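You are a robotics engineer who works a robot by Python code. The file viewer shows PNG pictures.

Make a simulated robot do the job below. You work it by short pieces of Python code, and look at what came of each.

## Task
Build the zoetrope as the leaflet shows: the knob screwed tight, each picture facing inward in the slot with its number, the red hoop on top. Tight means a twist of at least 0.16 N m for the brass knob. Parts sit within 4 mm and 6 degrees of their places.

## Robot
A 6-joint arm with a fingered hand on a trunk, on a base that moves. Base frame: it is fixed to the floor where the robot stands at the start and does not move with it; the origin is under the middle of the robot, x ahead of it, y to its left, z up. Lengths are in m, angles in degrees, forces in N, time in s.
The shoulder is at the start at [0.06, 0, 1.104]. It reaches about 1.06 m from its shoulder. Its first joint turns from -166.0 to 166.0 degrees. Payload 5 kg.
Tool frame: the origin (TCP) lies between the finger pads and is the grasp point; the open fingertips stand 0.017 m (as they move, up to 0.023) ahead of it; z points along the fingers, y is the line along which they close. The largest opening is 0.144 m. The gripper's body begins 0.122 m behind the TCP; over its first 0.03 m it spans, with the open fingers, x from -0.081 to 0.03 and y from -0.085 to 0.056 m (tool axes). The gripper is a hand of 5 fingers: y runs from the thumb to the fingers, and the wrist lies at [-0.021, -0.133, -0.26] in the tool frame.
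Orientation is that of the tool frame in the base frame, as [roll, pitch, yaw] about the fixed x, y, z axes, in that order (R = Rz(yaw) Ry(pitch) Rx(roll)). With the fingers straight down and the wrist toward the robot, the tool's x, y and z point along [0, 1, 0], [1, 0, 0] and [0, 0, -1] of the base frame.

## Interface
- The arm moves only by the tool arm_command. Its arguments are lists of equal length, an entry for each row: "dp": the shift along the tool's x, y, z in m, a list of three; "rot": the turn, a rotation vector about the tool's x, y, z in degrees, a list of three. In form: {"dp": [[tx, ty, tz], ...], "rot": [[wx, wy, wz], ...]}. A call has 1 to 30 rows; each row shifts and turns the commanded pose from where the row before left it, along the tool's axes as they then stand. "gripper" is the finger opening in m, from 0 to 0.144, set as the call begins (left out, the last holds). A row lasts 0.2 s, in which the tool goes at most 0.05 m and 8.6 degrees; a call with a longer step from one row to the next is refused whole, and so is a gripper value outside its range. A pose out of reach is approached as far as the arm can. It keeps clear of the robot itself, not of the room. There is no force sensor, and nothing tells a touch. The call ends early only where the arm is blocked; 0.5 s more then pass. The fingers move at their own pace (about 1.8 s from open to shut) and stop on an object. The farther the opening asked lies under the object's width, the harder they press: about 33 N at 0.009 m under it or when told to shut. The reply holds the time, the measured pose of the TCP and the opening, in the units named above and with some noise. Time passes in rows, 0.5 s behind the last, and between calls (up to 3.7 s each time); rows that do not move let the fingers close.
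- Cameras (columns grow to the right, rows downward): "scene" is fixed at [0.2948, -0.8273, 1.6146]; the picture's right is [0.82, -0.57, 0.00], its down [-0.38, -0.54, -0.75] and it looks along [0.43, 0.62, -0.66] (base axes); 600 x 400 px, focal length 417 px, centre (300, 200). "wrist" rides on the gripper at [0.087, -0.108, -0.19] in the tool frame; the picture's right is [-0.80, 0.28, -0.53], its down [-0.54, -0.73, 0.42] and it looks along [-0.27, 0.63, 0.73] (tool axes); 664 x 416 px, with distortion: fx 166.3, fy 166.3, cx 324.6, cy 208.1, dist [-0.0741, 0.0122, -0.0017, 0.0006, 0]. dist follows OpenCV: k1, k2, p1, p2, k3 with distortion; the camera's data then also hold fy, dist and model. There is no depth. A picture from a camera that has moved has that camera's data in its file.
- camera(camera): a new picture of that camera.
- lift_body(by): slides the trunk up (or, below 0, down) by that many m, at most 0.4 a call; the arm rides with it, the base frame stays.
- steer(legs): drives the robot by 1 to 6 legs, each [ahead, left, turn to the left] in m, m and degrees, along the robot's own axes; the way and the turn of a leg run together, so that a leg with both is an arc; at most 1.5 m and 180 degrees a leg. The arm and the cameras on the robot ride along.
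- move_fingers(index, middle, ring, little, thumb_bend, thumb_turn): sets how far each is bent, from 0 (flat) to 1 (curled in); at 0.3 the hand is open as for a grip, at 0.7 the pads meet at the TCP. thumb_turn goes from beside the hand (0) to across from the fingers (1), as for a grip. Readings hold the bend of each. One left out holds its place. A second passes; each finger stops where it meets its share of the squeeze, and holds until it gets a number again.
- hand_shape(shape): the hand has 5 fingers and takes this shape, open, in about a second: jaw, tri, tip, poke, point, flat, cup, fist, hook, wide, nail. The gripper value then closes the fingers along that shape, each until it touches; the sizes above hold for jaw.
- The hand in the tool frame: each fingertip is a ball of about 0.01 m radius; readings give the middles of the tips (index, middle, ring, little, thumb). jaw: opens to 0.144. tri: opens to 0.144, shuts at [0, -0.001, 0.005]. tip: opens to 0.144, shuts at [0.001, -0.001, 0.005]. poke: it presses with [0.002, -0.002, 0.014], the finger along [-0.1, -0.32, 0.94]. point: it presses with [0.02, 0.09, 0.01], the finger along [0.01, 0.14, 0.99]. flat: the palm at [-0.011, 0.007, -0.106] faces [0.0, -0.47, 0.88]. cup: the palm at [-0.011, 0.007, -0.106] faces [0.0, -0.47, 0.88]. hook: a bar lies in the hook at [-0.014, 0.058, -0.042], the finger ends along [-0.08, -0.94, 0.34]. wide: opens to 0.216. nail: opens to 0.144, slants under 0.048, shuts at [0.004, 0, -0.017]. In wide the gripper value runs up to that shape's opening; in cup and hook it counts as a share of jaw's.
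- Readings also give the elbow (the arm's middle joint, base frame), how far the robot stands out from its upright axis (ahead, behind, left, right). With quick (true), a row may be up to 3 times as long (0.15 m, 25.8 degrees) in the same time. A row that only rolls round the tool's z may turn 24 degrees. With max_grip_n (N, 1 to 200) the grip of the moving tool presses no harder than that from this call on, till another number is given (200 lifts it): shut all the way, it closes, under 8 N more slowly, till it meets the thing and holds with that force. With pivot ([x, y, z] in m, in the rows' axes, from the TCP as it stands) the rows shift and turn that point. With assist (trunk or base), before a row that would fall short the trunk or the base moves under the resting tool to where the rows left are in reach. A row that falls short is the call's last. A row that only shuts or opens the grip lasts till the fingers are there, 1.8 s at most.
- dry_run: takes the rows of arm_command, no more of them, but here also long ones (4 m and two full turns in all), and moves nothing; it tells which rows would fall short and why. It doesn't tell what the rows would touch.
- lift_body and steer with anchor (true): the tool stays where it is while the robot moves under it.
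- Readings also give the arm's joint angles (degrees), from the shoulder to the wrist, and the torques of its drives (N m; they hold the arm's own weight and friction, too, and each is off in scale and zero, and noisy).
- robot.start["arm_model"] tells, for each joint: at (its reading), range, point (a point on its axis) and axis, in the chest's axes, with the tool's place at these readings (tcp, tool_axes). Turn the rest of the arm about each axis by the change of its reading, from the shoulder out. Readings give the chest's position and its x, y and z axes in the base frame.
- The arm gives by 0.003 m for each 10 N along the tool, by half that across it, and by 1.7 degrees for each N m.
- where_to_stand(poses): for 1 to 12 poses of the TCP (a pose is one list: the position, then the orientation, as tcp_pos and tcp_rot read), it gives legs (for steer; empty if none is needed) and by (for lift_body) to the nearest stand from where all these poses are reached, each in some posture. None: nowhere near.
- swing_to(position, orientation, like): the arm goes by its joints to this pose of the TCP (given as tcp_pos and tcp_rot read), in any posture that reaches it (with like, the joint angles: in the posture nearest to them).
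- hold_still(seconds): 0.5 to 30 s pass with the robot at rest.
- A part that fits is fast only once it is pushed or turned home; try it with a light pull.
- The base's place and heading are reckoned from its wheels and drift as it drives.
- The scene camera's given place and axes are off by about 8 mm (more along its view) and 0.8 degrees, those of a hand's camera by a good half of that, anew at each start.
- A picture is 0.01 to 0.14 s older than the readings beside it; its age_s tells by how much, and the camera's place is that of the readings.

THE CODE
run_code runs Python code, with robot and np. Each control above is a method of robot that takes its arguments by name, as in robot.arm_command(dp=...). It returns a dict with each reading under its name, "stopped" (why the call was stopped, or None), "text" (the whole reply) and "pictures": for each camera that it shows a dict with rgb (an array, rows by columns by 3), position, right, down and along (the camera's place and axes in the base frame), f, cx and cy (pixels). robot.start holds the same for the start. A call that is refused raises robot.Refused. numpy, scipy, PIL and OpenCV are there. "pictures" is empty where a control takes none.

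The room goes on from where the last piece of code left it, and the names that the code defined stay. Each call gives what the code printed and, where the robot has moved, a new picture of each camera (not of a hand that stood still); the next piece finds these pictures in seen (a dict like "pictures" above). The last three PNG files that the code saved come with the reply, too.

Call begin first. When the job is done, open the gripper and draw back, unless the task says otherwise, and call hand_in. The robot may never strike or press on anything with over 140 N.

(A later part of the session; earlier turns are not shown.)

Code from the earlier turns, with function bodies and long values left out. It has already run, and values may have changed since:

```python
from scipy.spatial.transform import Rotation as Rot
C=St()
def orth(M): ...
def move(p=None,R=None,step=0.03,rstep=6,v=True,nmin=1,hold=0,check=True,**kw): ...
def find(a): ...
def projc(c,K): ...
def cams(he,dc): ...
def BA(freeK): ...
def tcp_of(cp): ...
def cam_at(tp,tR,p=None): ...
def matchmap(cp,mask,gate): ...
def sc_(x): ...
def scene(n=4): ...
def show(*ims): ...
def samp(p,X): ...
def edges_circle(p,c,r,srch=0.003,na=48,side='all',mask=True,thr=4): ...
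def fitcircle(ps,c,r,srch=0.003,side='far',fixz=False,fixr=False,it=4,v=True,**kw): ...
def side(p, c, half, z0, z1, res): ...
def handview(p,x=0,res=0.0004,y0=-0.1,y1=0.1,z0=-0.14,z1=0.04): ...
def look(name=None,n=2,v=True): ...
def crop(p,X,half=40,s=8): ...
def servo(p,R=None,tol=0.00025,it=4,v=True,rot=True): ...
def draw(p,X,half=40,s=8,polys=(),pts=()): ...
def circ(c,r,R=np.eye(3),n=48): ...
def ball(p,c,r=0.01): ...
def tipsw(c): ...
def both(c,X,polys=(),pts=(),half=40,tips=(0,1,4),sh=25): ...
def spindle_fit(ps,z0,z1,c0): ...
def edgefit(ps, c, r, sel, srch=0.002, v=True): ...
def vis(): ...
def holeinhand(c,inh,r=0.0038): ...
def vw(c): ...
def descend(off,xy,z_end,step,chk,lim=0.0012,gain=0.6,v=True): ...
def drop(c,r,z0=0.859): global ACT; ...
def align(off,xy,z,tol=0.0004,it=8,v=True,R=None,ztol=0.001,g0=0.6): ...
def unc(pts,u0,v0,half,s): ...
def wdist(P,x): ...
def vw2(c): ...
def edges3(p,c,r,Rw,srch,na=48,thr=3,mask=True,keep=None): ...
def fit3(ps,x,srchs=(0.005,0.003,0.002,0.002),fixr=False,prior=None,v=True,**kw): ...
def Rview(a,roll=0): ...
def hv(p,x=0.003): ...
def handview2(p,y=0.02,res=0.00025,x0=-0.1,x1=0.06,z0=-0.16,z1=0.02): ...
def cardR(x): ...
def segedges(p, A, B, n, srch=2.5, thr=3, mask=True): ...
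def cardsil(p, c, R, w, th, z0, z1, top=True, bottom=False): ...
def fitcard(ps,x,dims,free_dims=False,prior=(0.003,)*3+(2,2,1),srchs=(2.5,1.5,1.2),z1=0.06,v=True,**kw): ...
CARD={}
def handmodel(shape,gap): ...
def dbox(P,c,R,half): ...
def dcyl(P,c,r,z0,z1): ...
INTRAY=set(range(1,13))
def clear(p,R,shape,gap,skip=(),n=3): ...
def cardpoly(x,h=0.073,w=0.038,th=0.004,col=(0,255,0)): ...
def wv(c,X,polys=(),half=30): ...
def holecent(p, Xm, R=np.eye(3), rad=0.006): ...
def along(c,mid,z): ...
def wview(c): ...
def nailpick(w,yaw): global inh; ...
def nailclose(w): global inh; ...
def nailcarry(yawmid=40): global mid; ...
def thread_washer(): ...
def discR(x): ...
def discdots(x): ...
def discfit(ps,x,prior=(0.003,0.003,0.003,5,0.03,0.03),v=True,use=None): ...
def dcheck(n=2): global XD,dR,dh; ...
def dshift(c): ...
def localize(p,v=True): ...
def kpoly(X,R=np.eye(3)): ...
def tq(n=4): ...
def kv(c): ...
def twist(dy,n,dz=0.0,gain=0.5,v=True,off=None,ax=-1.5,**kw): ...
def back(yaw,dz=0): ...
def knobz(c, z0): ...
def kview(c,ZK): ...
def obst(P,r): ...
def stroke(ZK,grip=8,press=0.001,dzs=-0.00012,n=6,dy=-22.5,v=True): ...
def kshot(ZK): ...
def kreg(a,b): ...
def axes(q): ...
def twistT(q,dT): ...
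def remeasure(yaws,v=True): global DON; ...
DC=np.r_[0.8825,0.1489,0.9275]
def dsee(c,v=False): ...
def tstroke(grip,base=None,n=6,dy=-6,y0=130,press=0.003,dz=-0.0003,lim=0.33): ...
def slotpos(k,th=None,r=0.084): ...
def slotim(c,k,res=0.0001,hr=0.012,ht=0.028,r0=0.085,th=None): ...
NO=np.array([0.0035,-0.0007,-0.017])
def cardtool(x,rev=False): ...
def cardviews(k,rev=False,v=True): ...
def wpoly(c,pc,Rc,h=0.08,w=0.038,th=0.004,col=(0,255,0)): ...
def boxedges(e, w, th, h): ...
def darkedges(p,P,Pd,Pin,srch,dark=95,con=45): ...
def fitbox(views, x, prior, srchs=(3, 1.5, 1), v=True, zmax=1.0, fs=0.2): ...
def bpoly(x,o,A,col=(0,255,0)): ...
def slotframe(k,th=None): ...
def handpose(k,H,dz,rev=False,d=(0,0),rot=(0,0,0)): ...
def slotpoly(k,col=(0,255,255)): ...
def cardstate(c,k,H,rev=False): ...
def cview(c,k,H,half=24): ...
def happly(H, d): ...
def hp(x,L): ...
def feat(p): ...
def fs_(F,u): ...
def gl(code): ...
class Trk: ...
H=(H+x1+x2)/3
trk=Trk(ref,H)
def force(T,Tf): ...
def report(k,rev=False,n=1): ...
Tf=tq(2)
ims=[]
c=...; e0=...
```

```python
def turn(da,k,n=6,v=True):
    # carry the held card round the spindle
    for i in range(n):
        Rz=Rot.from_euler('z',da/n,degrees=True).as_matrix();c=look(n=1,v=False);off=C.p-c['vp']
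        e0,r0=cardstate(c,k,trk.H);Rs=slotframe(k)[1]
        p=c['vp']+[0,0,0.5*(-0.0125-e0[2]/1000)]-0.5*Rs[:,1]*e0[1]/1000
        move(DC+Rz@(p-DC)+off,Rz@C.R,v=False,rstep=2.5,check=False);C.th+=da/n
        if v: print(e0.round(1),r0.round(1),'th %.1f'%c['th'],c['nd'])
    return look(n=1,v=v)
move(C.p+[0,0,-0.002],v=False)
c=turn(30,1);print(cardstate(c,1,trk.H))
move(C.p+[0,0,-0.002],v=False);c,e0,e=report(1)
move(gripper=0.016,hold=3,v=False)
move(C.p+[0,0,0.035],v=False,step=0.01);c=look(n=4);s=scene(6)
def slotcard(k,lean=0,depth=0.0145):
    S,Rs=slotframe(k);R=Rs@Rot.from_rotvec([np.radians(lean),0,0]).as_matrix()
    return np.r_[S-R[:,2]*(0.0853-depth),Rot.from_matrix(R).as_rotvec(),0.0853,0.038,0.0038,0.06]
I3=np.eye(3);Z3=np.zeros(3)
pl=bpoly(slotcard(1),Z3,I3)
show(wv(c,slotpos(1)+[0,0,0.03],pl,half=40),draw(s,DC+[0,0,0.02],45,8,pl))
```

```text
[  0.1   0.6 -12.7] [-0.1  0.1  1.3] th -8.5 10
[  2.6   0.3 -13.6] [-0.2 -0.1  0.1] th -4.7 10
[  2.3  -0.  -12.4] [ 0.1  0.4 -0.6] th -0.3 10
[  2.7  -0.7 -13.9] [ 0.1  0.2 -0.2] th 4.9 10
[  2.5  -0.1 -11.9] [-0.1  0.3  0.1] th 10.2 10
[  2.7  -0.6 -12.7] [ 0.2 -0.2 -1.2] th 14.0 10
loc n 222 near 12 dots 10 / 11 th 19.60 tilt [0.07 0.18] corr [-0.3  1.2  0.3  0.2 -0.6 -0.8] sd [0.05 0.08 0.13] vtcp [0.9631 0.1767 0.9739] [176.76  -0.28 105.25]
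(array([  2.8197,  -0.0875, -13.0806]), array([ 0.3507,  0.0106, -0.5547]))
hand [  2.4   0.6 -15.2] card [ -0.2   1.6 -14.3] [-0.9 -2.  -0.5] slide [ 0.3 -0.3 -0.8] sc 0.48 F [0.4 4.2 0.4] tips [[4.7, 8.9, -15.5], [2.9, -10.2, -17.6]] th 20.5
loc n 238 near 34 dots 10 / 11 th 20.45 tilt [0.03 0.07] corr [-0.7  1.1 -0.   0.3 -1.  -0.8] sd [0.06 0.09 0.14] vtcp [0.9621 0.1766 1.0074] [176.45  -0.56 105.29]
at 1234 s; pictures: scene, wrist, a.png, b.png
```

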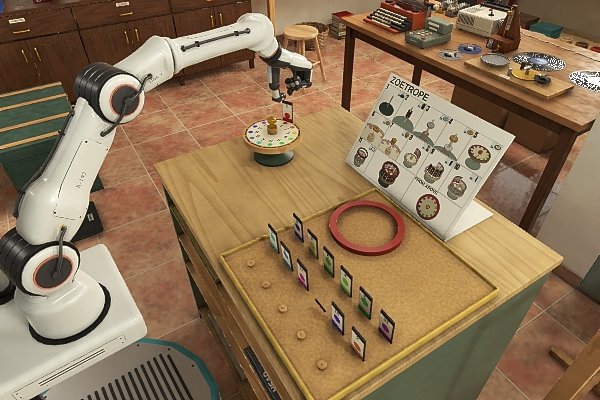

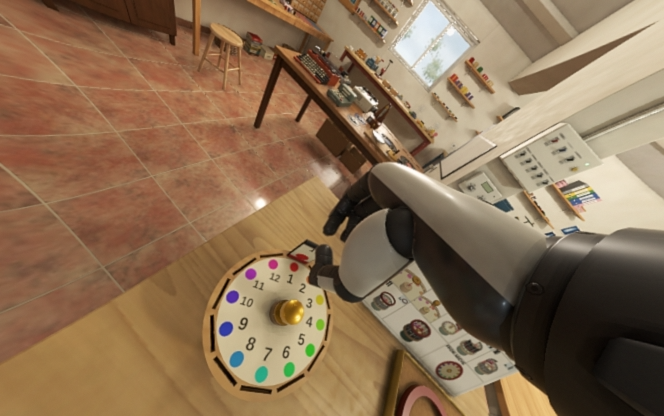

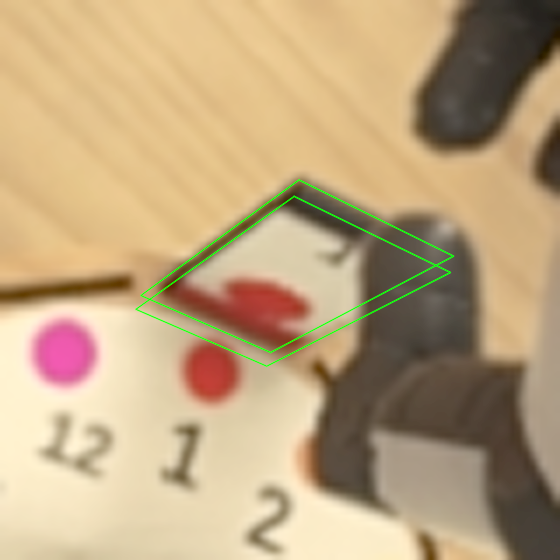

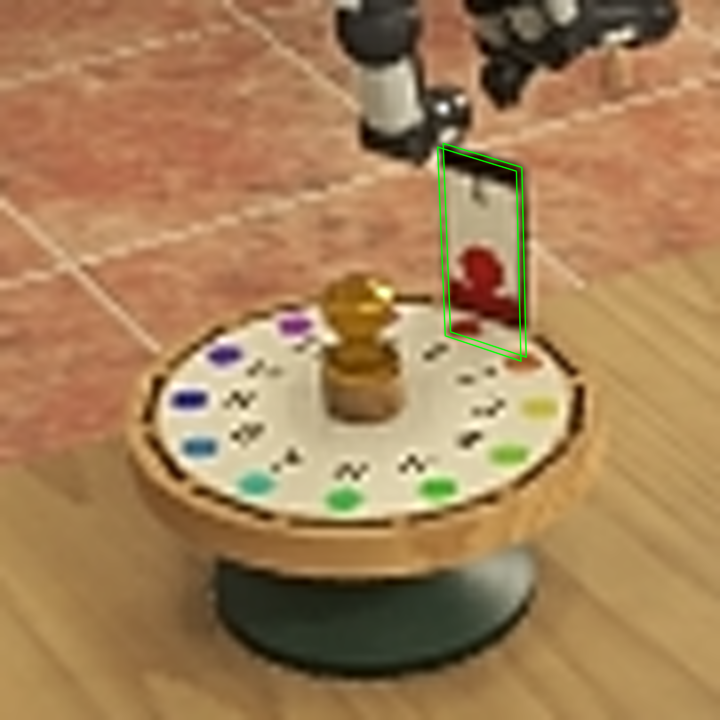

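```python
sv=set(INTRAY)
for k in range(2,13):
    Rk_=cardR(CARD[k]);print(k,[clear(CARD[k][:3]+Rk_@([0,0,0.008]-NO),Rk_,'nail',g,skip=(k,),n=2) for g in (0.016,0.012)]);INTRAY.discard(k)
INTRAY=sv
PRH=[0.0007,0.0007,0.0003]+[0.1]*3+[1e-5,1e-5,1e-5,0.001]
def traybox(k): return np.r_[CARD[k][:3],Rot.from_matrix(cardR(CARD[k])).as_rotvec(),0.0853,0.038,0.0038,0.06]
def goabove(k,gap=0.016):
    x=CARD[k];R=cardR(x);G=x[:3]+R@[0,0,0.008]
    if C.p[2]<1.05: move(np.r_[C.p[:2],1.05],v=False)
    move(np.r_[G[:2],1.03],R,v=False,gripper=gap,step=0.04)
    A=G-R[:,2]*0.03;move(A-R@NO,R,v=False,hold=1)
    c=align(NO,A[:2],A[2],R=R,v=False,tol=0.001,it=3);c=look(n=3,v=False)
    xb=fitbox([(c,Z3,I3)],traybox(k),[0.002,0.002,0.0002]+[0.02]*3+[1e-5,1e-5,1e-5,0.001],srchs=(2,1.2,1),zmax=0.8,v=False)
    d=R.T@(xb[:3]-x[:3]);print('top off',(d*1000).round(1),'n',len(C.fe),(abs(C.fe)<0.3).sum())
    return c,d,wv(c,x[:3]-[0,0,0.02],cardpoly(x),half=30)
def grab(k,dy=0.0):
    x=CARD[k];R=cardR(x);G=x[:3]+R@[0,dy,0.008]
    A=G-R[:,2]*0.023;align(NO,A[:2],A[2],R=R,v=False,tol=0.0006,it=4)
    move(C.p+R[:,2]*0.023,step=0.006,v=False,hold=1)
    c=align(NO,G[:2],G[2],R=R,v=False,tol=0.0006,it=4);a=wv(c,x[:3]-[0,0,0.02],cardpoly(x),half=30)
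    move(gripper=0.0,max_grip_n=8,hold=4,v=False);c=look(n=1,v=False)
    pc0=c['vR'].T@(x[:3]-c['vp'])
    move(C.p-R[:,2]*0.02,v=False,step=0.004);INTRAY.discard(k);drop(CARD[k],0.03)
    move(C.p+[0,0,0.13],v=False)
    print('gap',C.last['finger_gap'],C.last['fingertips'][0],C.last['fingertips'][4],(pc0*1000).round(1))
    H0=np.r_[0.0037,0.0002,pc0[2]-0.0011,np.radians([3.6,0,-4.8]),0.0853,0.038,0.0038,0.06]
    return H0,a
def bring(k,H0):
    p,R,B=handpose(k,H0,0.13)
    move([0.78,-0.1,1.10],R,v=False,step=0.04,hold=2);c1=look(n=3,v=False)
    H1=fitbox([(c1,c1['vp'],c1['vR'])],H0,PRH,srchs=(4,2,1.2,1))
    p,R,B=handpose(k,H1,0.11);move(p,R,v=False,step=0.04)
    c=look(n=1,v=False);p,R,B=handpose(k,H1,0.024);S=slotframe(k)[0]
    c=align(B,S[:2],S[2]+0.11,R=R,v=False,tol=0.0015,it=2,ztol=0.003)
    return H1,wv(c1,c1['vp']+c1['vR']@[0,0,0.02],bpoly(H1,c1['vp'],c1['vR']),half=30)
c,d,a=goabove(2);show(a)
```

```text
2 [[(11, 12.9), (6, 39.2)], [(11, 14.1), (10, 39.8)]]
3 [[(8, 7.8), (5, 14.9)], [(8, 9.8), (5, 14.9)]]
4 [[(6, 15.1), (10, 32.4)], [(6, 15.1), (10, 33.0)]]
5 [[(12, 3.5), (8, 41.9)], [(12, 5.5), (8, 42.7)]]
6 [[(10, 3.6), (11, 15.8)], [(10, 5.6), (11, 15.8)]]
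7 [[(9, 12.7), (8, 16.1)], [(9, 14.0), (8, 16.1)]]
8 [[(12, 14.8), (9, 42.6)], [(12, 14.8), (9, 43.3)]]
9 [[(12, 74.4), ('pedx', 88.4)], [(12, 74.4), ('pedx', 90.1)]]
10 [[(11, 27.2), ('ped2', 53.6)], [(11, 27.2), ('ped2', 54.2)]]
11 [[('rim2', 60.5), ('ped2', 122.8)], [('rim2', 60.6), ('ped2', 124.1)]]
12 [[('ped1', 53.7), ('ped0', 61.0)], [('ped1', 54.2), ('ped0', 61.6)]]
  align 2 err [-0.46  0.72  0.61] [ 0.11  0.07 -0.2 ]
top off [-0.3 -1.1 -0.1] n 38 37
at 1243 s; pictures: scene, wrist, a.png
```

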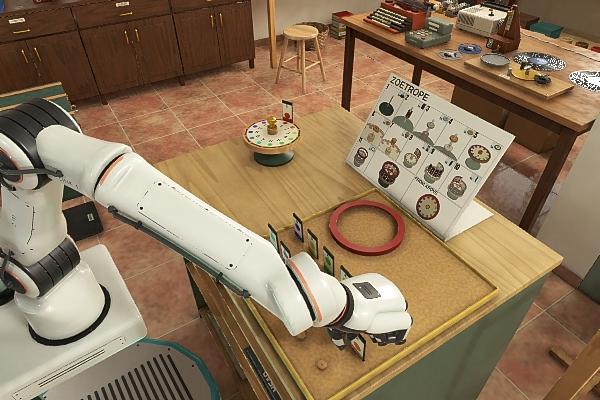

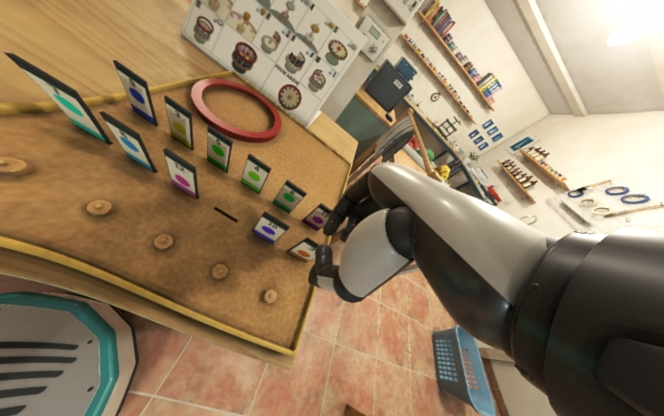

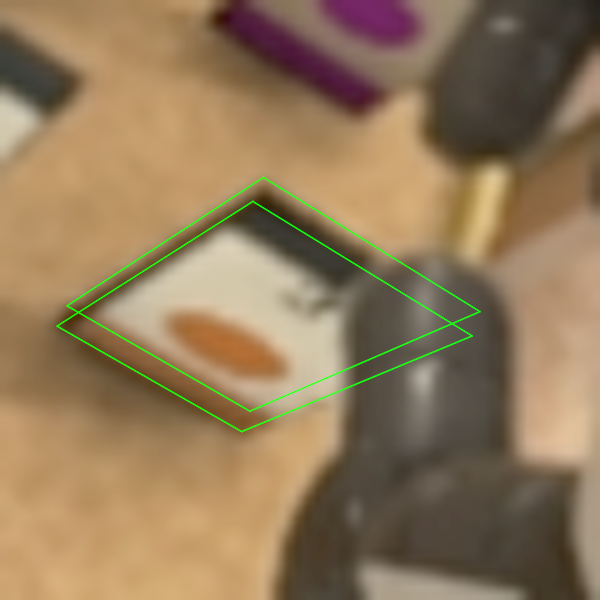

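```python
H0,a=grab(2,dy=-0.0005)
H,b=bring(2,H0)
def hover(k,H):
    p,R,B=handpose(k,H,0.024);S=slotframe(k)[0]
    c=look(n=1,v=False);P=c['vp']+c['vR']@B
    move(C.p+np.r_[S[:2],S[2]+0.024]-P,R,v=False,step=0.015,hold=1)
    ref=look(n=4,v=False);H2=fitbox([(ref,ref['vp'],ref['vR'])],H,PRH)
    print(cardstate(ref,k,H2),ref['nd'],ref['th'])
    return H2,ref
H2,ref=hover(2,H)
show(np.hstack([a,b,cview(ref,2,H2,30)]))
```

```text
align 2 err [-0.5  -0.07  0.98] [ 0.1   0.06 -0.2 ]
  align 4 err [ 0.63  0.95 -0.43] [ 0.11  0.08 -0.21]
gap 0.0 [0.0044, 0.0087, -0.0162] [0.0032, -0.0114, -0.0177] [  4.5   0.4 -24.7]
box p [  4.08  -0.64 -25.62] rot [ 2.83 -1.12 -4.06] dims [85.3 38.   3.8] bias 0.06 n 47 37 med 0.13 sd [0.23 0.27 0.28] [0.17 0.23 0.44] [0.01 0.01 0.01]
  align 1 err [-1.21  0.44 -1.8 ] [ 0.12  0.18 -0.06]
box p [  4.08  -0.71 -25.55] rot [ 3.03 -1.07 -4.62] dims [85.3 38.   3.8] bias 0.06 n 58 55 med 0.10 sd [0.21 0.24 0.28] [0.15 0.21 0.42] [0.01 0.01 0.01]
(array([-1.6625,  1.3236, 23.759 ]), array([ 0.0224, -0.022 , -0.6201])) 11 20.469381418389478
at 1261 s; pictures: scene, wrist, a.png
```

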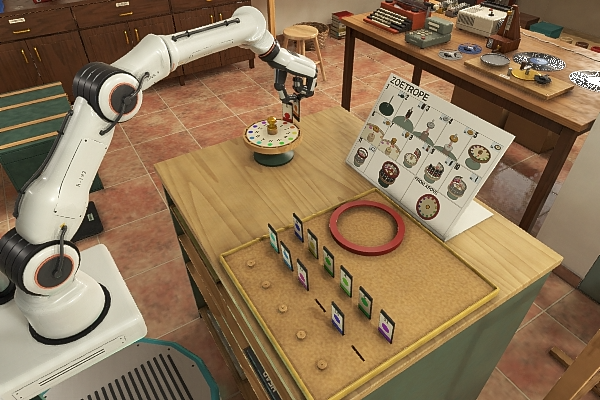

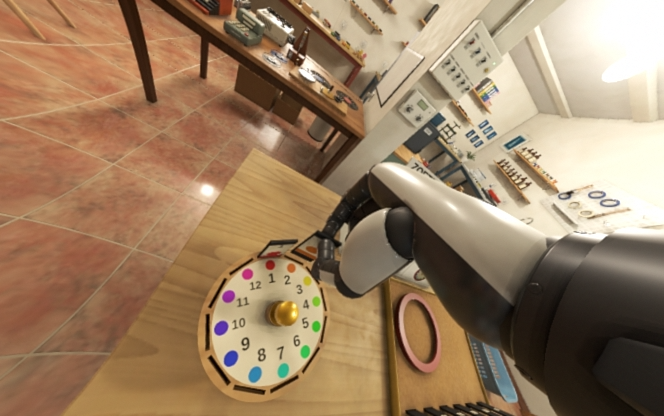

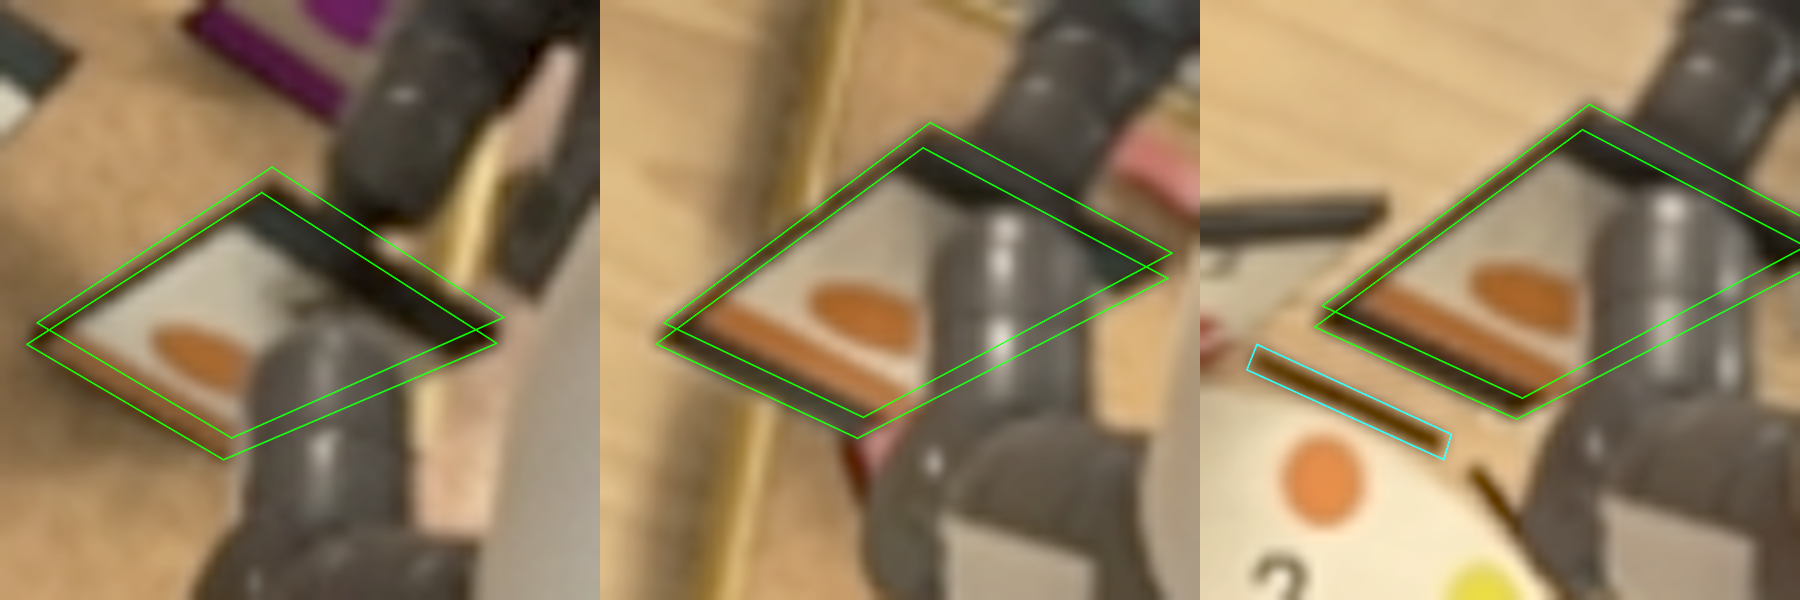

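```python
XO=-0.0005
def insert(k,H,ref,d=(XO,0),zend=-12.5):
    global trk,Tf
    trk=Trk(ref,H);p,R,B=handpose(k,H,0.003);S,Rs=slotframe(k);tg=S+Rs@[d[0],d[1],0];d=np.array(d)*1000
    c=align(B,tg[:2],S[2]+0.007,R=R,v=False,tol=0.001,ztol=0.002,it=3)
    c=align(B,tg[:2],S[2]+0.0025,R=R,v=False,tol=0.0004,ztol=0.0008,it=10);Tf=tq(2)
    c,e0,e=report(k);ok=False
    for i in range(16):
        Rs=slotframe(k)[1];st=0.0015 if e0[2]>-4.5 else 0.0025
        move(C.p+[0,0,-st]-0.4*Rs@[e0[0]-d[0],e0[1]-d[1],0]/1000,v=False);c,e0,e=report(k)
        if e[2]-e0[2]>2.2 or force(C.last['joint torques'],Tf)[2]<-3.5 or np.abs(e[:2]).max()>4: print('BLOCKED');break
        if e0[2]<zend+1.2: ok=True;break
    return ok,c
def seat(k,da=30):
    if da:
        c=turn(da,k,v=False)
    T=tq(2)
    for i in range(6):
        move(C.p+[0,0,-0.001],v=False);c=look(n=1,v=False);e0,_=cardstate(c,k,trk.H);F=force(C.last['joint torques'],T)
        if e0[2]<-14.7 or F[2]<-2: break
    print('seat',e0.round(1),F.round(1),'tilt',np.degrees(C.dt).round(2))
    move(gripper=0.016,hold=3,v=False)
    move(C.p+[0,0,0.035],v=False,step=0.01);c=look(n=4);s=scene(4)
    x=fitbox([(c,Z3,I3)],slotcard(k),[0.002,0.002,0.0002]+[0.03]*3+[1e-5,1e-5,1e-5,0.001],srchs=(3,1.5,1),zmax=0.7,v=False)
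    print('top off',(slotframe(k)[1].T@(x[:3]-slotcard(k)[:3])*1000).round(1))
    pl=bpoly(slotcard(k),Z3,I3)
    return wv(c,slotpos(k)+[0,0,0.03],pl,half=50),draw(s,DC+[0,0,0.02],50,6,pl)
ok,c=insert(2,H2,ref)
if ok: show(np.hstack(seat(2)))
else: show(cview(c,2,H2,30))
```

```text
align 1 err [-0.38 -0.19  0.51] [ 0.11 -0.08 -0.15]
  align 1 err [-0.24 -0.31 -0.31] [ 0.08 -0.05 -0.17]
hand [-0.1  0.2  2.6] card [-0.1  0.   3.1] [ 0.1 -0.2 -0.2] slide [ 0.1 -0.2 -0.5] sc 0.19 F [ 0.3  0.1 -0.1] tips [[4.4, 8.7, -16.2], [3.2, -11.4, -17.7]] th 20.5
hand [-0.7  0.2  1.4] card [-0.9  0.2  1.5] [ 0.  -0.2 -0.2] slide [ 0.  -0.  -0.2] sc 0.15 F [ 0.9  0.1 -0.4] tips [[4.4, 8.7, -16.2], [3.2, -11.4, -17.7]] th 20.5
hand [-0.4  0.8  1.2] card [-0.5  0.7  1.4] [ 0.  -0.2 -0.2] slide [ 0.  -0.  -0.2] sc 0.16 F [ 0.4 -0.3 -0.8] tips [[4.4, 8.7, -16.2], [3.2, -11.4, -17.7]] th 20.5
hand [-0.9  0.9 -0.7] card [-1.1  0.9 -0.5] [ 0.1 -0.2 -0.2] slide [ 0.  -0.1 -0.2] sc 0.16 F [-0.1 -0.   0. ] tips [[4.4, 8.7, -16.2], [3.2, -11.4, -17.7]] th 20.5
hand [-1.1  0.2 -1.2] card [-1.3  0.2 -1. ] [ 0.  -0.3 -0.2] slide [-0.  -0.  -0.2] sc 0.19 F [ 0.2 -0.1 -0.6] tips [[4.4, 8.7, -16.2], [3.2, -11.4, -17.7]] th 20.4
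hand [-0.6  0.9 -4.1] card [-0.8  1.  -4. ] [ 0.  -0.3 -0.7] slide [-0.1  0.1 -0.1] sc 0.27 F [ 0.2 -0.  -0.3] tips [[4.4, 8.7, -16.2], [3.2, -11.4, -17.7]] th 19.7
hand [-0.2  1.4 -5.2] card [-0.7  1.3 -5.3] [ 0.2 -0.3 -1. ] slide [-0.2  0.1  0.1] sc 0.27 F [ 0.6 -0.1  0.1] tips [[4.4, 8.7, -16.2], [3.2, -11.4, -17.7]] th 19.7
hand [ 0.2  1.1 -7.4] card [-0.5  1.2 -7.7] [ 0.1 -0.4 -0.6] slide [-0.2  0.2  0.3] sc 0.34 F [ 0.4 -0.  -0.6] tips [[4.4, 8.7, -16.2], [3.2, -11.4, -17.7]] th 20.0
hand [ -0.4   0.7 -10.6] card [ -0.9   1.  -10.7] [-0.1 -0.4 -0.6] slide [-0.1  0.2  0.1] sc 0.37 F [ 0.3 -0.  -0.8] tips [[4.4, 8.7, -16.2], [3.2, -11.4, -17.7]] th 19.9
hand [ -0.1  -0.2 -12.9] card [ -0.7   1.  -13. ] [-0.8 -0.5 -0.9] slide [-0.1  0.1  0. ] sc 0.37 F [-0.5 -0.3  0.1] tips [[4.4, 8.7, -16.2], [3.2, -11.4, -17.7]] th 19.9
seat [  0.3  -0.8 -14.8] [-0.1 -0.  -0.6] tilt [-0.03  0.26]
loc n 239 near 34 dots 9 / 11 th 50.47 tilt [-0.01  0.05] corr [-0.   0.3 -0.2 -0.2 -0.5  0.9] sd [0.07 0.11 0.16] vtcp [0.9645 0.1747 1.0065] [177.06  -1.13 106.05]
top off [-0.4 -0.  -0. ]
at 1280 s; pictures: scene, wrist, a.png
```

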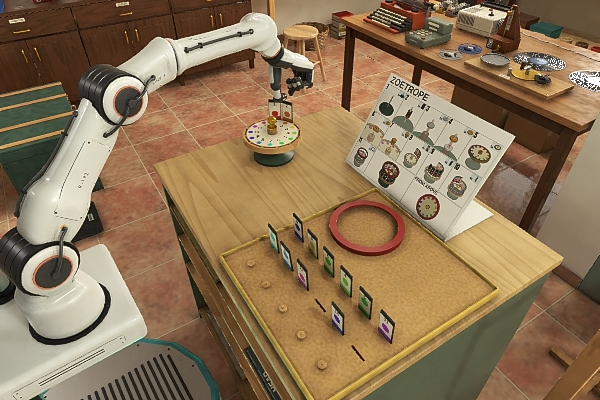

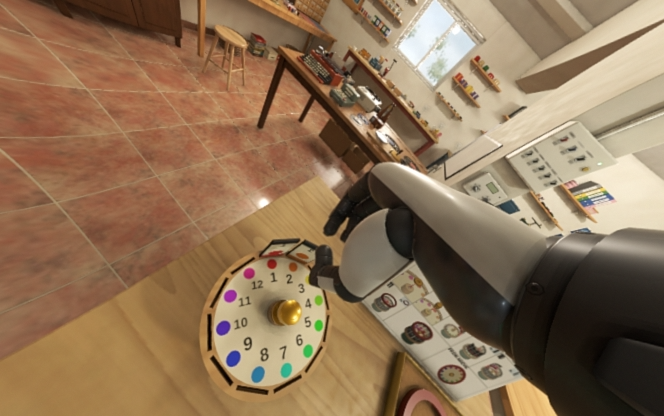

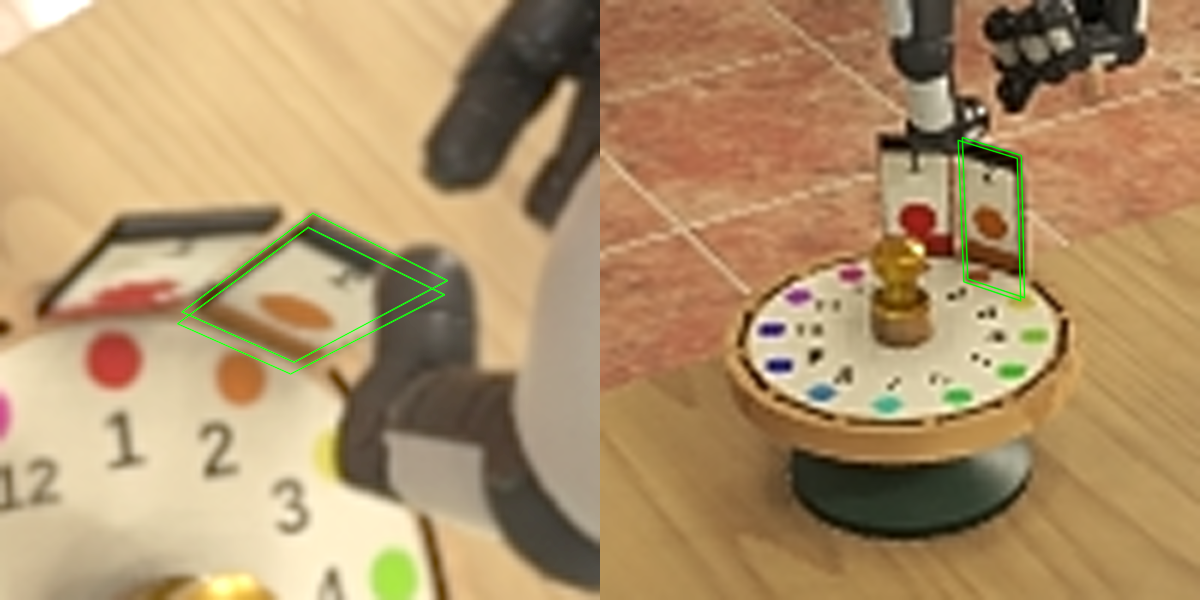

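```python
for k in (3,5,6):
    for ax in (-4,0,4,8):
        Rk_=cardR(CARD[k]);Rt_=Rk_@Rot.from_rotvec([np.radians(ax),0,0]).as_matrix();print(k,ax,[clear(CARD[k][:3]+Rk_@[0,0,0.008]-Rt_@NO,Rt_,'nail',g,skip=(k,),n=2) for g in (0.016,0.012)])
c,d,a=goabove(3,gap=0.014)
show(np.hstack([a,wv(c,CARD[8][:3],cardpoly(CARD[8]),half=30)]))
```

```text
3 -4 [[(8, 6.2), (5, 15.0)], [(8, 8.0), (5, 15.0)]]
3 0 [[(8, 7.8), (5, 14.9)], [(8, 9.8), (5, 14.9)]]
3 4 [[(8, 8.9), (5, 14.8)], [(8, 10.9), (5, 14.8)]]
3 8 [[(8, 10.5), (5, 14.8)], [(8, 12.4), (5, 14.8)]]
5 -4 [[(12, 1.7), (4, 15.2)], [(12, 3.5), (4, 15.2)]]
5 0 [[(12, 3.5), (4, 15.1)], [(12, 5.5), (4, 15.1)]]
5 4 [[(12, 4.4), (4, 15.0)], [(12, 6.4), (4, 15.0)]]
5 8 [[(12, 6.0), (4, 15.0)], [(12, 7.9), (4, 15.0)]]
6 -4 [[(10, 1.8), (11, 15.9)], [(10, 3.6), (11, 15.9)]]
6 0 [[(10, 3.6), (11, 15.8)], [(10, 5.6), (11, 15.8)]]
6 4 [[(10, 4.5), (11, 15.7)], [(10, 6.5), (11, 15.7)]]
6 8 [[(10, 6.1), (11, 15.6)], [(10, 8.0), (11, 15.6)]]
  align 2 err [-0.59  0.7  -0.51] [ 0.04  0.12 -0.23]
top off [ 0.1 -0.8 -0. ] n 35 35
at 1287 s; pictures: scene, wrist, a.png
```

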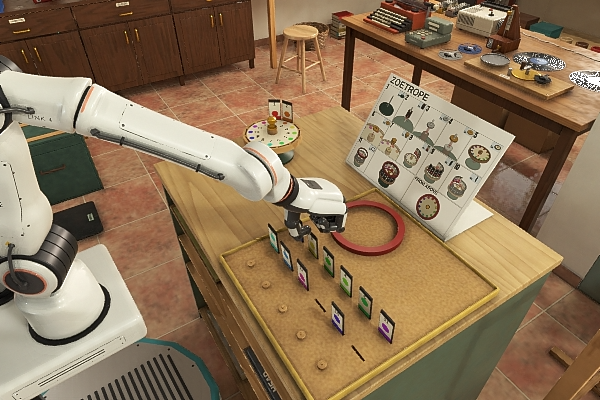

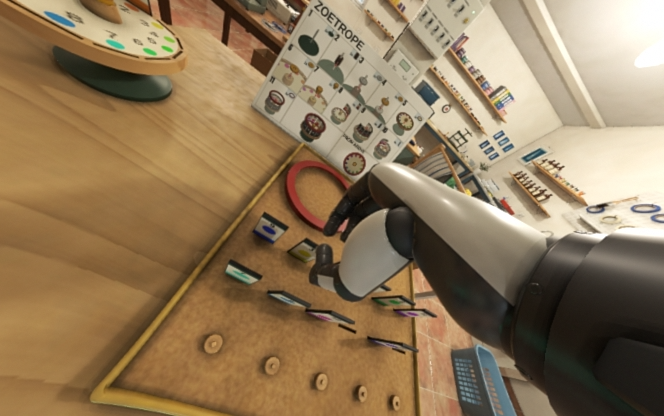

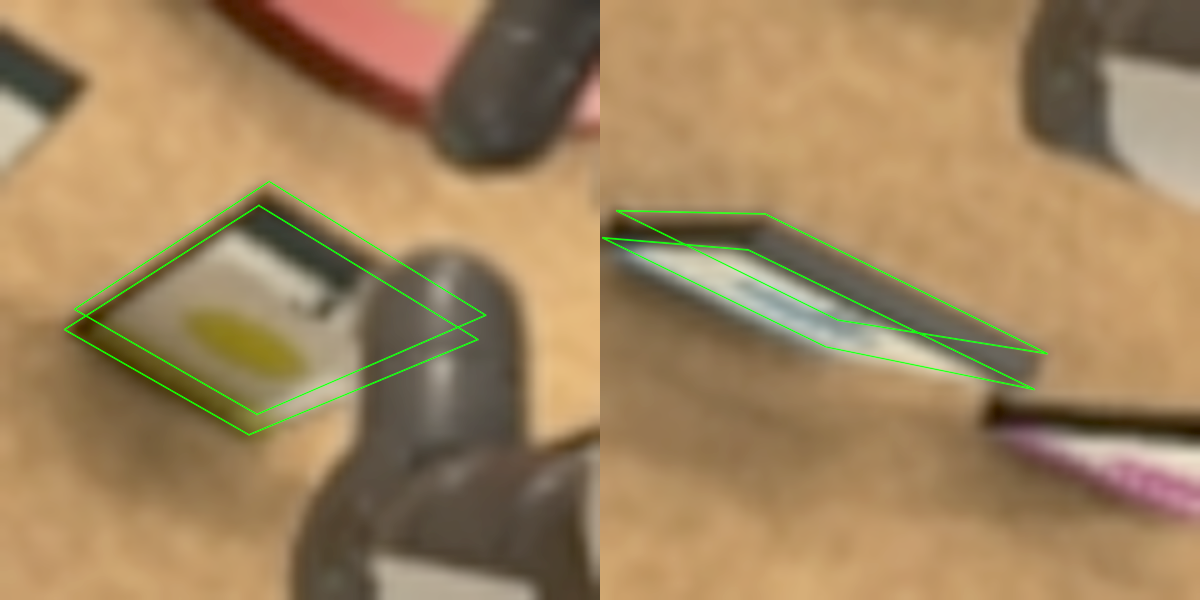

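```python
def docard(k,dy=-0.0003,da=30):
    global H2,ref
    H0,a=grab(k,dy=dy)
    H,b=bring(k,H0)
    H2,ref=hover(k,H);top3=np.hstack([a,b,cview(ref,k,H2,30)])
    dH=H2-H
    if np.degrees(np.abs(dH[3:5])).max()>1.0 or abs(np.degrees(dH[5]))>3 or ref['nd']<5 or (abs(C.fe)<0.3).sum()<35:
        print('CHECK');show(top3);return False
    ok,c=insert(k,H2,ref,d=(-0.0003,0.0006))
    if ok: show(top3,np.hstack(seat(k,da=(da and 20.-(C.th-30*(k-1))))))
    else: show(top3,cview(c,k,H2,30))
    return ok
docard(3)
```

```text
align 2 err [-0.17 -0.51 -0.18] [ 0.07  0.11 -0.23]
  align 0 err [ 0.41 -0.06 -0.49] [ 0.06  0.1  -0.24]
gap 0.0002 [0.0047, 0.009, -0.0153] [0.0025, -0.0121, -0.0192] [  3.6  -0.  -24.5]
box p [  3.59  -0.19 -25.53] rot [ 4.58 -0.99 -5.81] dims [85.3 38.   3.8] bias 0.06 n 45 40 med 0.12 sd [0.23 0.28 0.28] [0.19 0.24 0.47] [0.01 0.01 0.01]
  align 1 err [ 0.89  0.75 -0.95] [ 0.16  0.12 -0.32]
box p [  3.67  -0.33 -25.43] rot [ 4.34 -1.24 -6.2 ] dims [85.3 38.   3.8] bias 0.06 n 57 53 med 0.09 sd [0.22 0.26 0.28] [0.16 0.22 0.48] [0.01 0.01 0.01]
(array([ 0.0552, -0.1767, 26.777 ]), array([-0.3872, -0.4019, -0.7136])) 10 50.44221712935584
  align 2 err [-0.19  0.68 -0.51] [-0.14  0.    0.27]
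  align 2 err [-0.03  0.04 -0.12] [-0.12 -0.02  0.26]
hand [-0.4  0.7  2.9] card [-0.6  0.6  2.8] [-0.3 -0.1  0.4] slide [ 0.  -0.6  0. ] sc 0.30 F [ 0.1  0.2 -0.1] tips [[4.9, 7.8, -16.6], [3.0, -11.3, -17.9]] th 50.4
hand [-0.1  1.2  1.2] card [-0.2  1.1  1.2] [-0.3  0.   0.4] slide [ 0.  -0.6 -0. ] sc 0.32 F [ 0.4  0.2 -0.1] tips [[4.9, 7.8, -16.6], [3.0, -11.3, -17.9]] th 50.4
hand [-0.3  0.2  0.2] card [-0.6  0.2 -0.1] [-0.2 -0.1  0.4] slide [-0.  -0.5  0.3] sc 0.34 F [ 0.   0.1 -0. ] tips [[4.9, 7.8, -16.6], [3.0, -11.3, -17.9]] th 50.4
hand [-0.1  0.8 -1.9] card [-0.9 -0.  -2.4] [ 0.3 -0.6 -1.1] slide [ 0.  -0.6  0.5] sc 0.36 F [-0.5 -0.4 -0.6] tips [[5.7, 8.2, -16.2], [3.0, -11.3, -17.9]] th 50.4
hand [ 0.2  1.3 -2.4] card [-0.5 -0.3 -2.3] [ 0.9 -0.6 -1.3] slide [ 0.2 -0.6 -0.1] sc 0.34 F [-0.5 -0.1 -1.5] tips [[5.3, 8.5, -16.3], [2.8, -11.0, -17.7]] th 50.5
hand [ 0.1  0.6 -2.7] card [-0.7 -0.2 -3. ] [ 0.2 -0.5 -1.4] slide [ 0.  -0.4  0.3] sc 0.35 F [ 0.2 -0.  -3.2] tips [[5.3, 8.5, -16.3], [2.8, -11.0, -17.7]] th 50.5
hand [-0.   0.8 -3.1] card [-0.6 -0.2 -3.1] [ 0.4 -0.4 -1.5] slide [ 0.1 -0.4  0. ] sc 0.34 F [-0.2  0.2 -5.4] tips [[5.3, 8.5, -16.3], [2.8, -11.0, -17.7]] th 50.2
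BLOCKED
at 1309 s; pictures: scene, wrist, a.png, b.png
```

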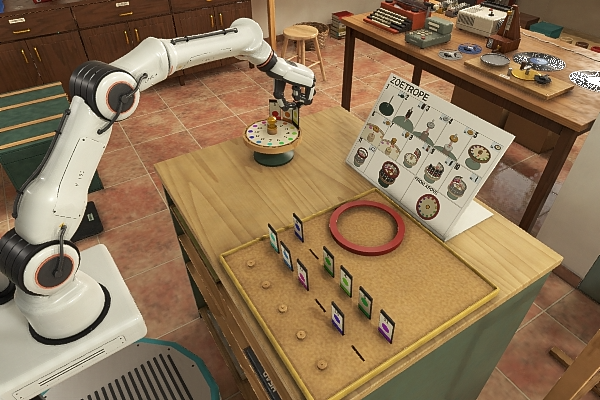

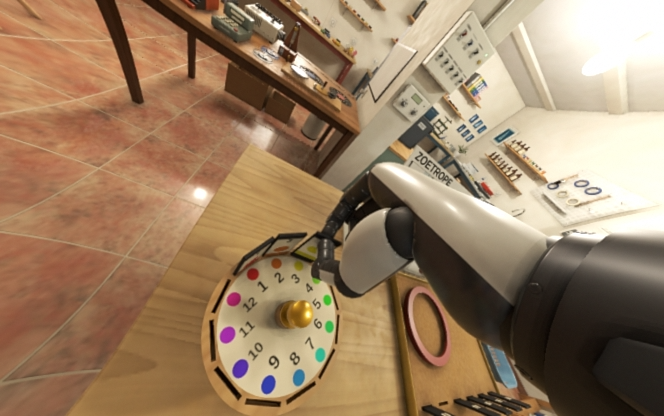

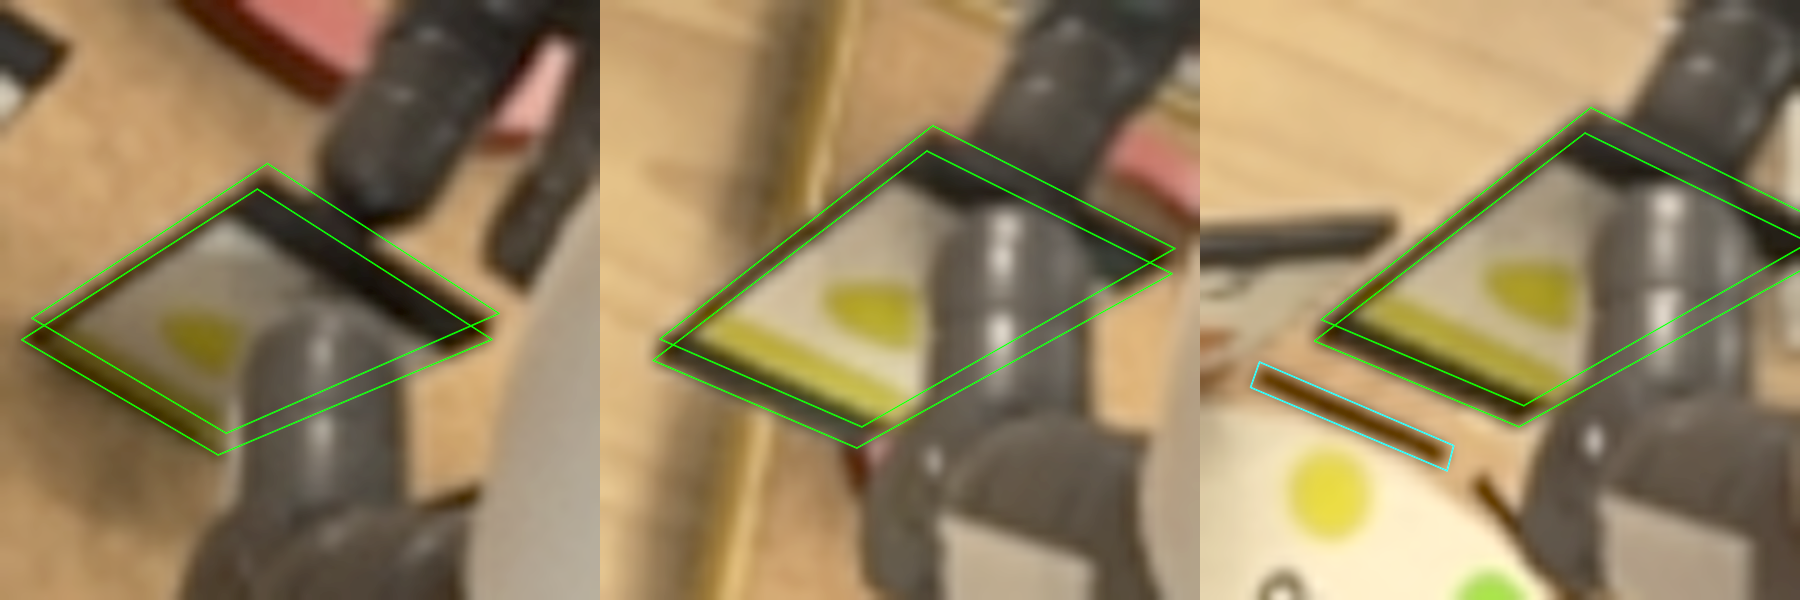

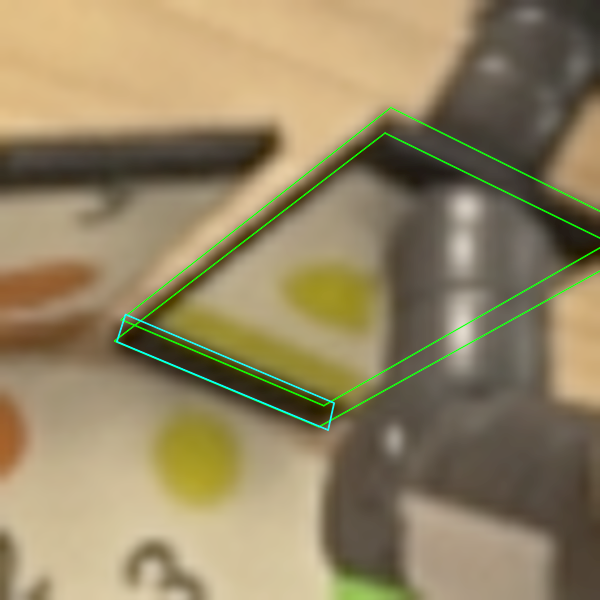

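```python
def insert(k,H,ref,ds=((-0.3,1.0),(-0.3,1.7),(-0.3,0.3),(0.4,1.0),(-1.1,1.0)),zend=-12.5,first=True):
    global trk,Tf
    if first: trk=Trk(ref,H)
    for n,d in enumerate(ds):
        d=np.array(d);p,R,B=handpose(k,H,0.003);S,Rs=slotframe(k)
        tg=S+Rs@[d[0],d[1],0]/1000
        if first and n==0: c=align(B,tg[:2],S[2]+0.007,R=R,v=False,tol=0.001,ztol=0.002,it=3)
        else: move(C.p+[0,0,0.006],v=False,step=0.003)
        c,e0,e=report(k,n=2);dd=d-np.clip(e[:2]-e0[:2],-1.5,1.5);S,Rs=slotframe(k);tg=S+Rs@[dd[0],dd[1],0]/1000
        c=align(B,tg[:2],S[2]+0.0015,R=R,v=False,tol=0.0004,ztol=0.0008,it=10);Tf=tq(2)
        c,e0,e=report(k)
        for i in range(16):
            Rs=slotframe(k)[1];st=0.0015 if e0[2]>-4.5 else 0.0025;er=(e[:2]-d) if e0[2]>-4.5 else e0[:2]-[0,0.3]
            move(C.p+[0,0,-st]-0.4*Rs@np.r_[np.clip(er,-2,2),0]/1000,v=False);c,e0,e=report(k)
            if e[2]-e0[2]>2.2 or force(C.last['joint torques'],Tf)[2]<-2.8 or np.abs(e[:2]).max()>4: print('BLOCKED');break
            if e0[2]<zend+1.2: return True,c
        if e0[2]<-6 or np.abs(e[:2]).max()>4: break
    return False,c
ok,c=insert(3,H2,ref,first=False)
if ok: show(np.hstack(seat(3,da=20.-(C.th-60))))
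else: show(cview(c,3,H2,30))
```

```text
hand [0.  0.4 0.1] card [-0.5  1.2 -0.2] [-1.  -0.4 -1.9] slide [ 0.1 -0.6  0.2] sc 0.33 F [ 0.1 -0.1 -0.4] tips [[5.3, 8.5, -16.3], [2.8, -11.0, -17.7]] th 49.7
  align 2 err [-0.08 -0.22  0.08] [-0.13 -0.02  0.04]
hand [0.4 0.4 1.4] card [0.  1.1 1.2] [-1.  -0.3 -2.2] slide [ 0.1 -0.7  0.1] sc 0.32 F [-0.1 -0.1 -0. ] tips [[5.3, 8.5, -16.3], [2.8, -11.0, -17.7]] th 49.7
hand [-0.1  0.5  0.1] card [-0.2 -0.8 -0.2] [ 0.6 -0.3 -2.2] slide [ 0.4 -0.6  0.3] sc 0.34 F [ 0.2  0.1 -0.1] tips [[6.0, 7.9, -15.7], [3.7, -11.1, -18.2]] th 49.7
hand [-0.4  1.8 -0.6] card [-0.2  0.5 -1.3] [ 0.9  0.  -1.9] slide [ 0.3 -0.4  0.7] sc 0.34 F [-0.   0.3  0.3] tips [[5.8, 8.2, -15.2], [3.7, -11.1, -18.2]] th 49.8
hand [-1.6  1.8 -2.4] card [-0.8  1.1 -2.7] [ 0.5  0.2 -1.3] slide [ 0.7 -0.2  0.3] sc 0.39 F [-0.1 -0.   0.4] tips [[5.8, 8.2, -15.2], [3.7, -11.1, -18.2]] th 50.1
hand [-0.9  1.3 -3.4] card [-0.3  0.9 -3.4] [ 0.5 -0.2 -0.1] slide [1.  0.1 0.1] sc 0.42 F [0.2 0.2 0.4] tips [[5.8, 8.2, -15.2], [4.2, -10.1, -18.2]] th 50.1
hand [-0.9  0.3 -5.2] card [-0.6  0.9 -5. ] [-0.5 -0.5  0.1] slide [ 1.2 -0.2 -0.2] sc 0.40 F [-0.1 -0.   0.8] tips [[5.8, 8.2, -15.2], [4.2, -10.1, -18.2]] th 50.1
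hand [-0.5  0.8 -8.4] card [-0.4  1.1 -8.3] [-0.1 -0.7 -0.1] slide [ 1.1 -0.  -0.1] sc 0.52 F [-0.1  0.   0.7] tips [[5.8, 8.2, -15.2], [4.2, -10.1, -18.2]] th 50.2
hand [  0.3   1.  -10.3] card [ 0.   0.7 -9.7] [ 0.1 -1.2 -0.4] slide [ 1.4 -0.3 -0.6] sc 0.63 F [-0.7  0.1  0.4] tips [[5.8, 8.2, -15.2], [4.2, -10.1, -18.2]] th 50.2
hand [  0.4   0.8 -13.6] card [ -0.7   0.9 -13.6] [-0.4 -1.2 -0.4] slide [ 0.6 -0.5  0. ] sc 0.50 F [-1.3  0.3  0.6] tips [[5.3, 8.2, -15.3], [3.3, -11.3, -17.4]] th 50.2
seat [  1.3  -1.7 -14.7] [-1.6 -0.  -1.9] tilt [-0.2  0.4]
loc n 259 near 25 dots 8 / 11 th 79.15 tilt [-0.04  0.2 ] corr [ 0.1  0.2  0.2 -0.1 -0.7 -0.9] sd [0.06 0.1  0.16] vtcp [0.9633 0.1745 1.0062] [175.99  -1.19 103.79]
top off [-0.2 -2.7  0. ]
at 1329 s; pictures: scene, wrist, a.png
```

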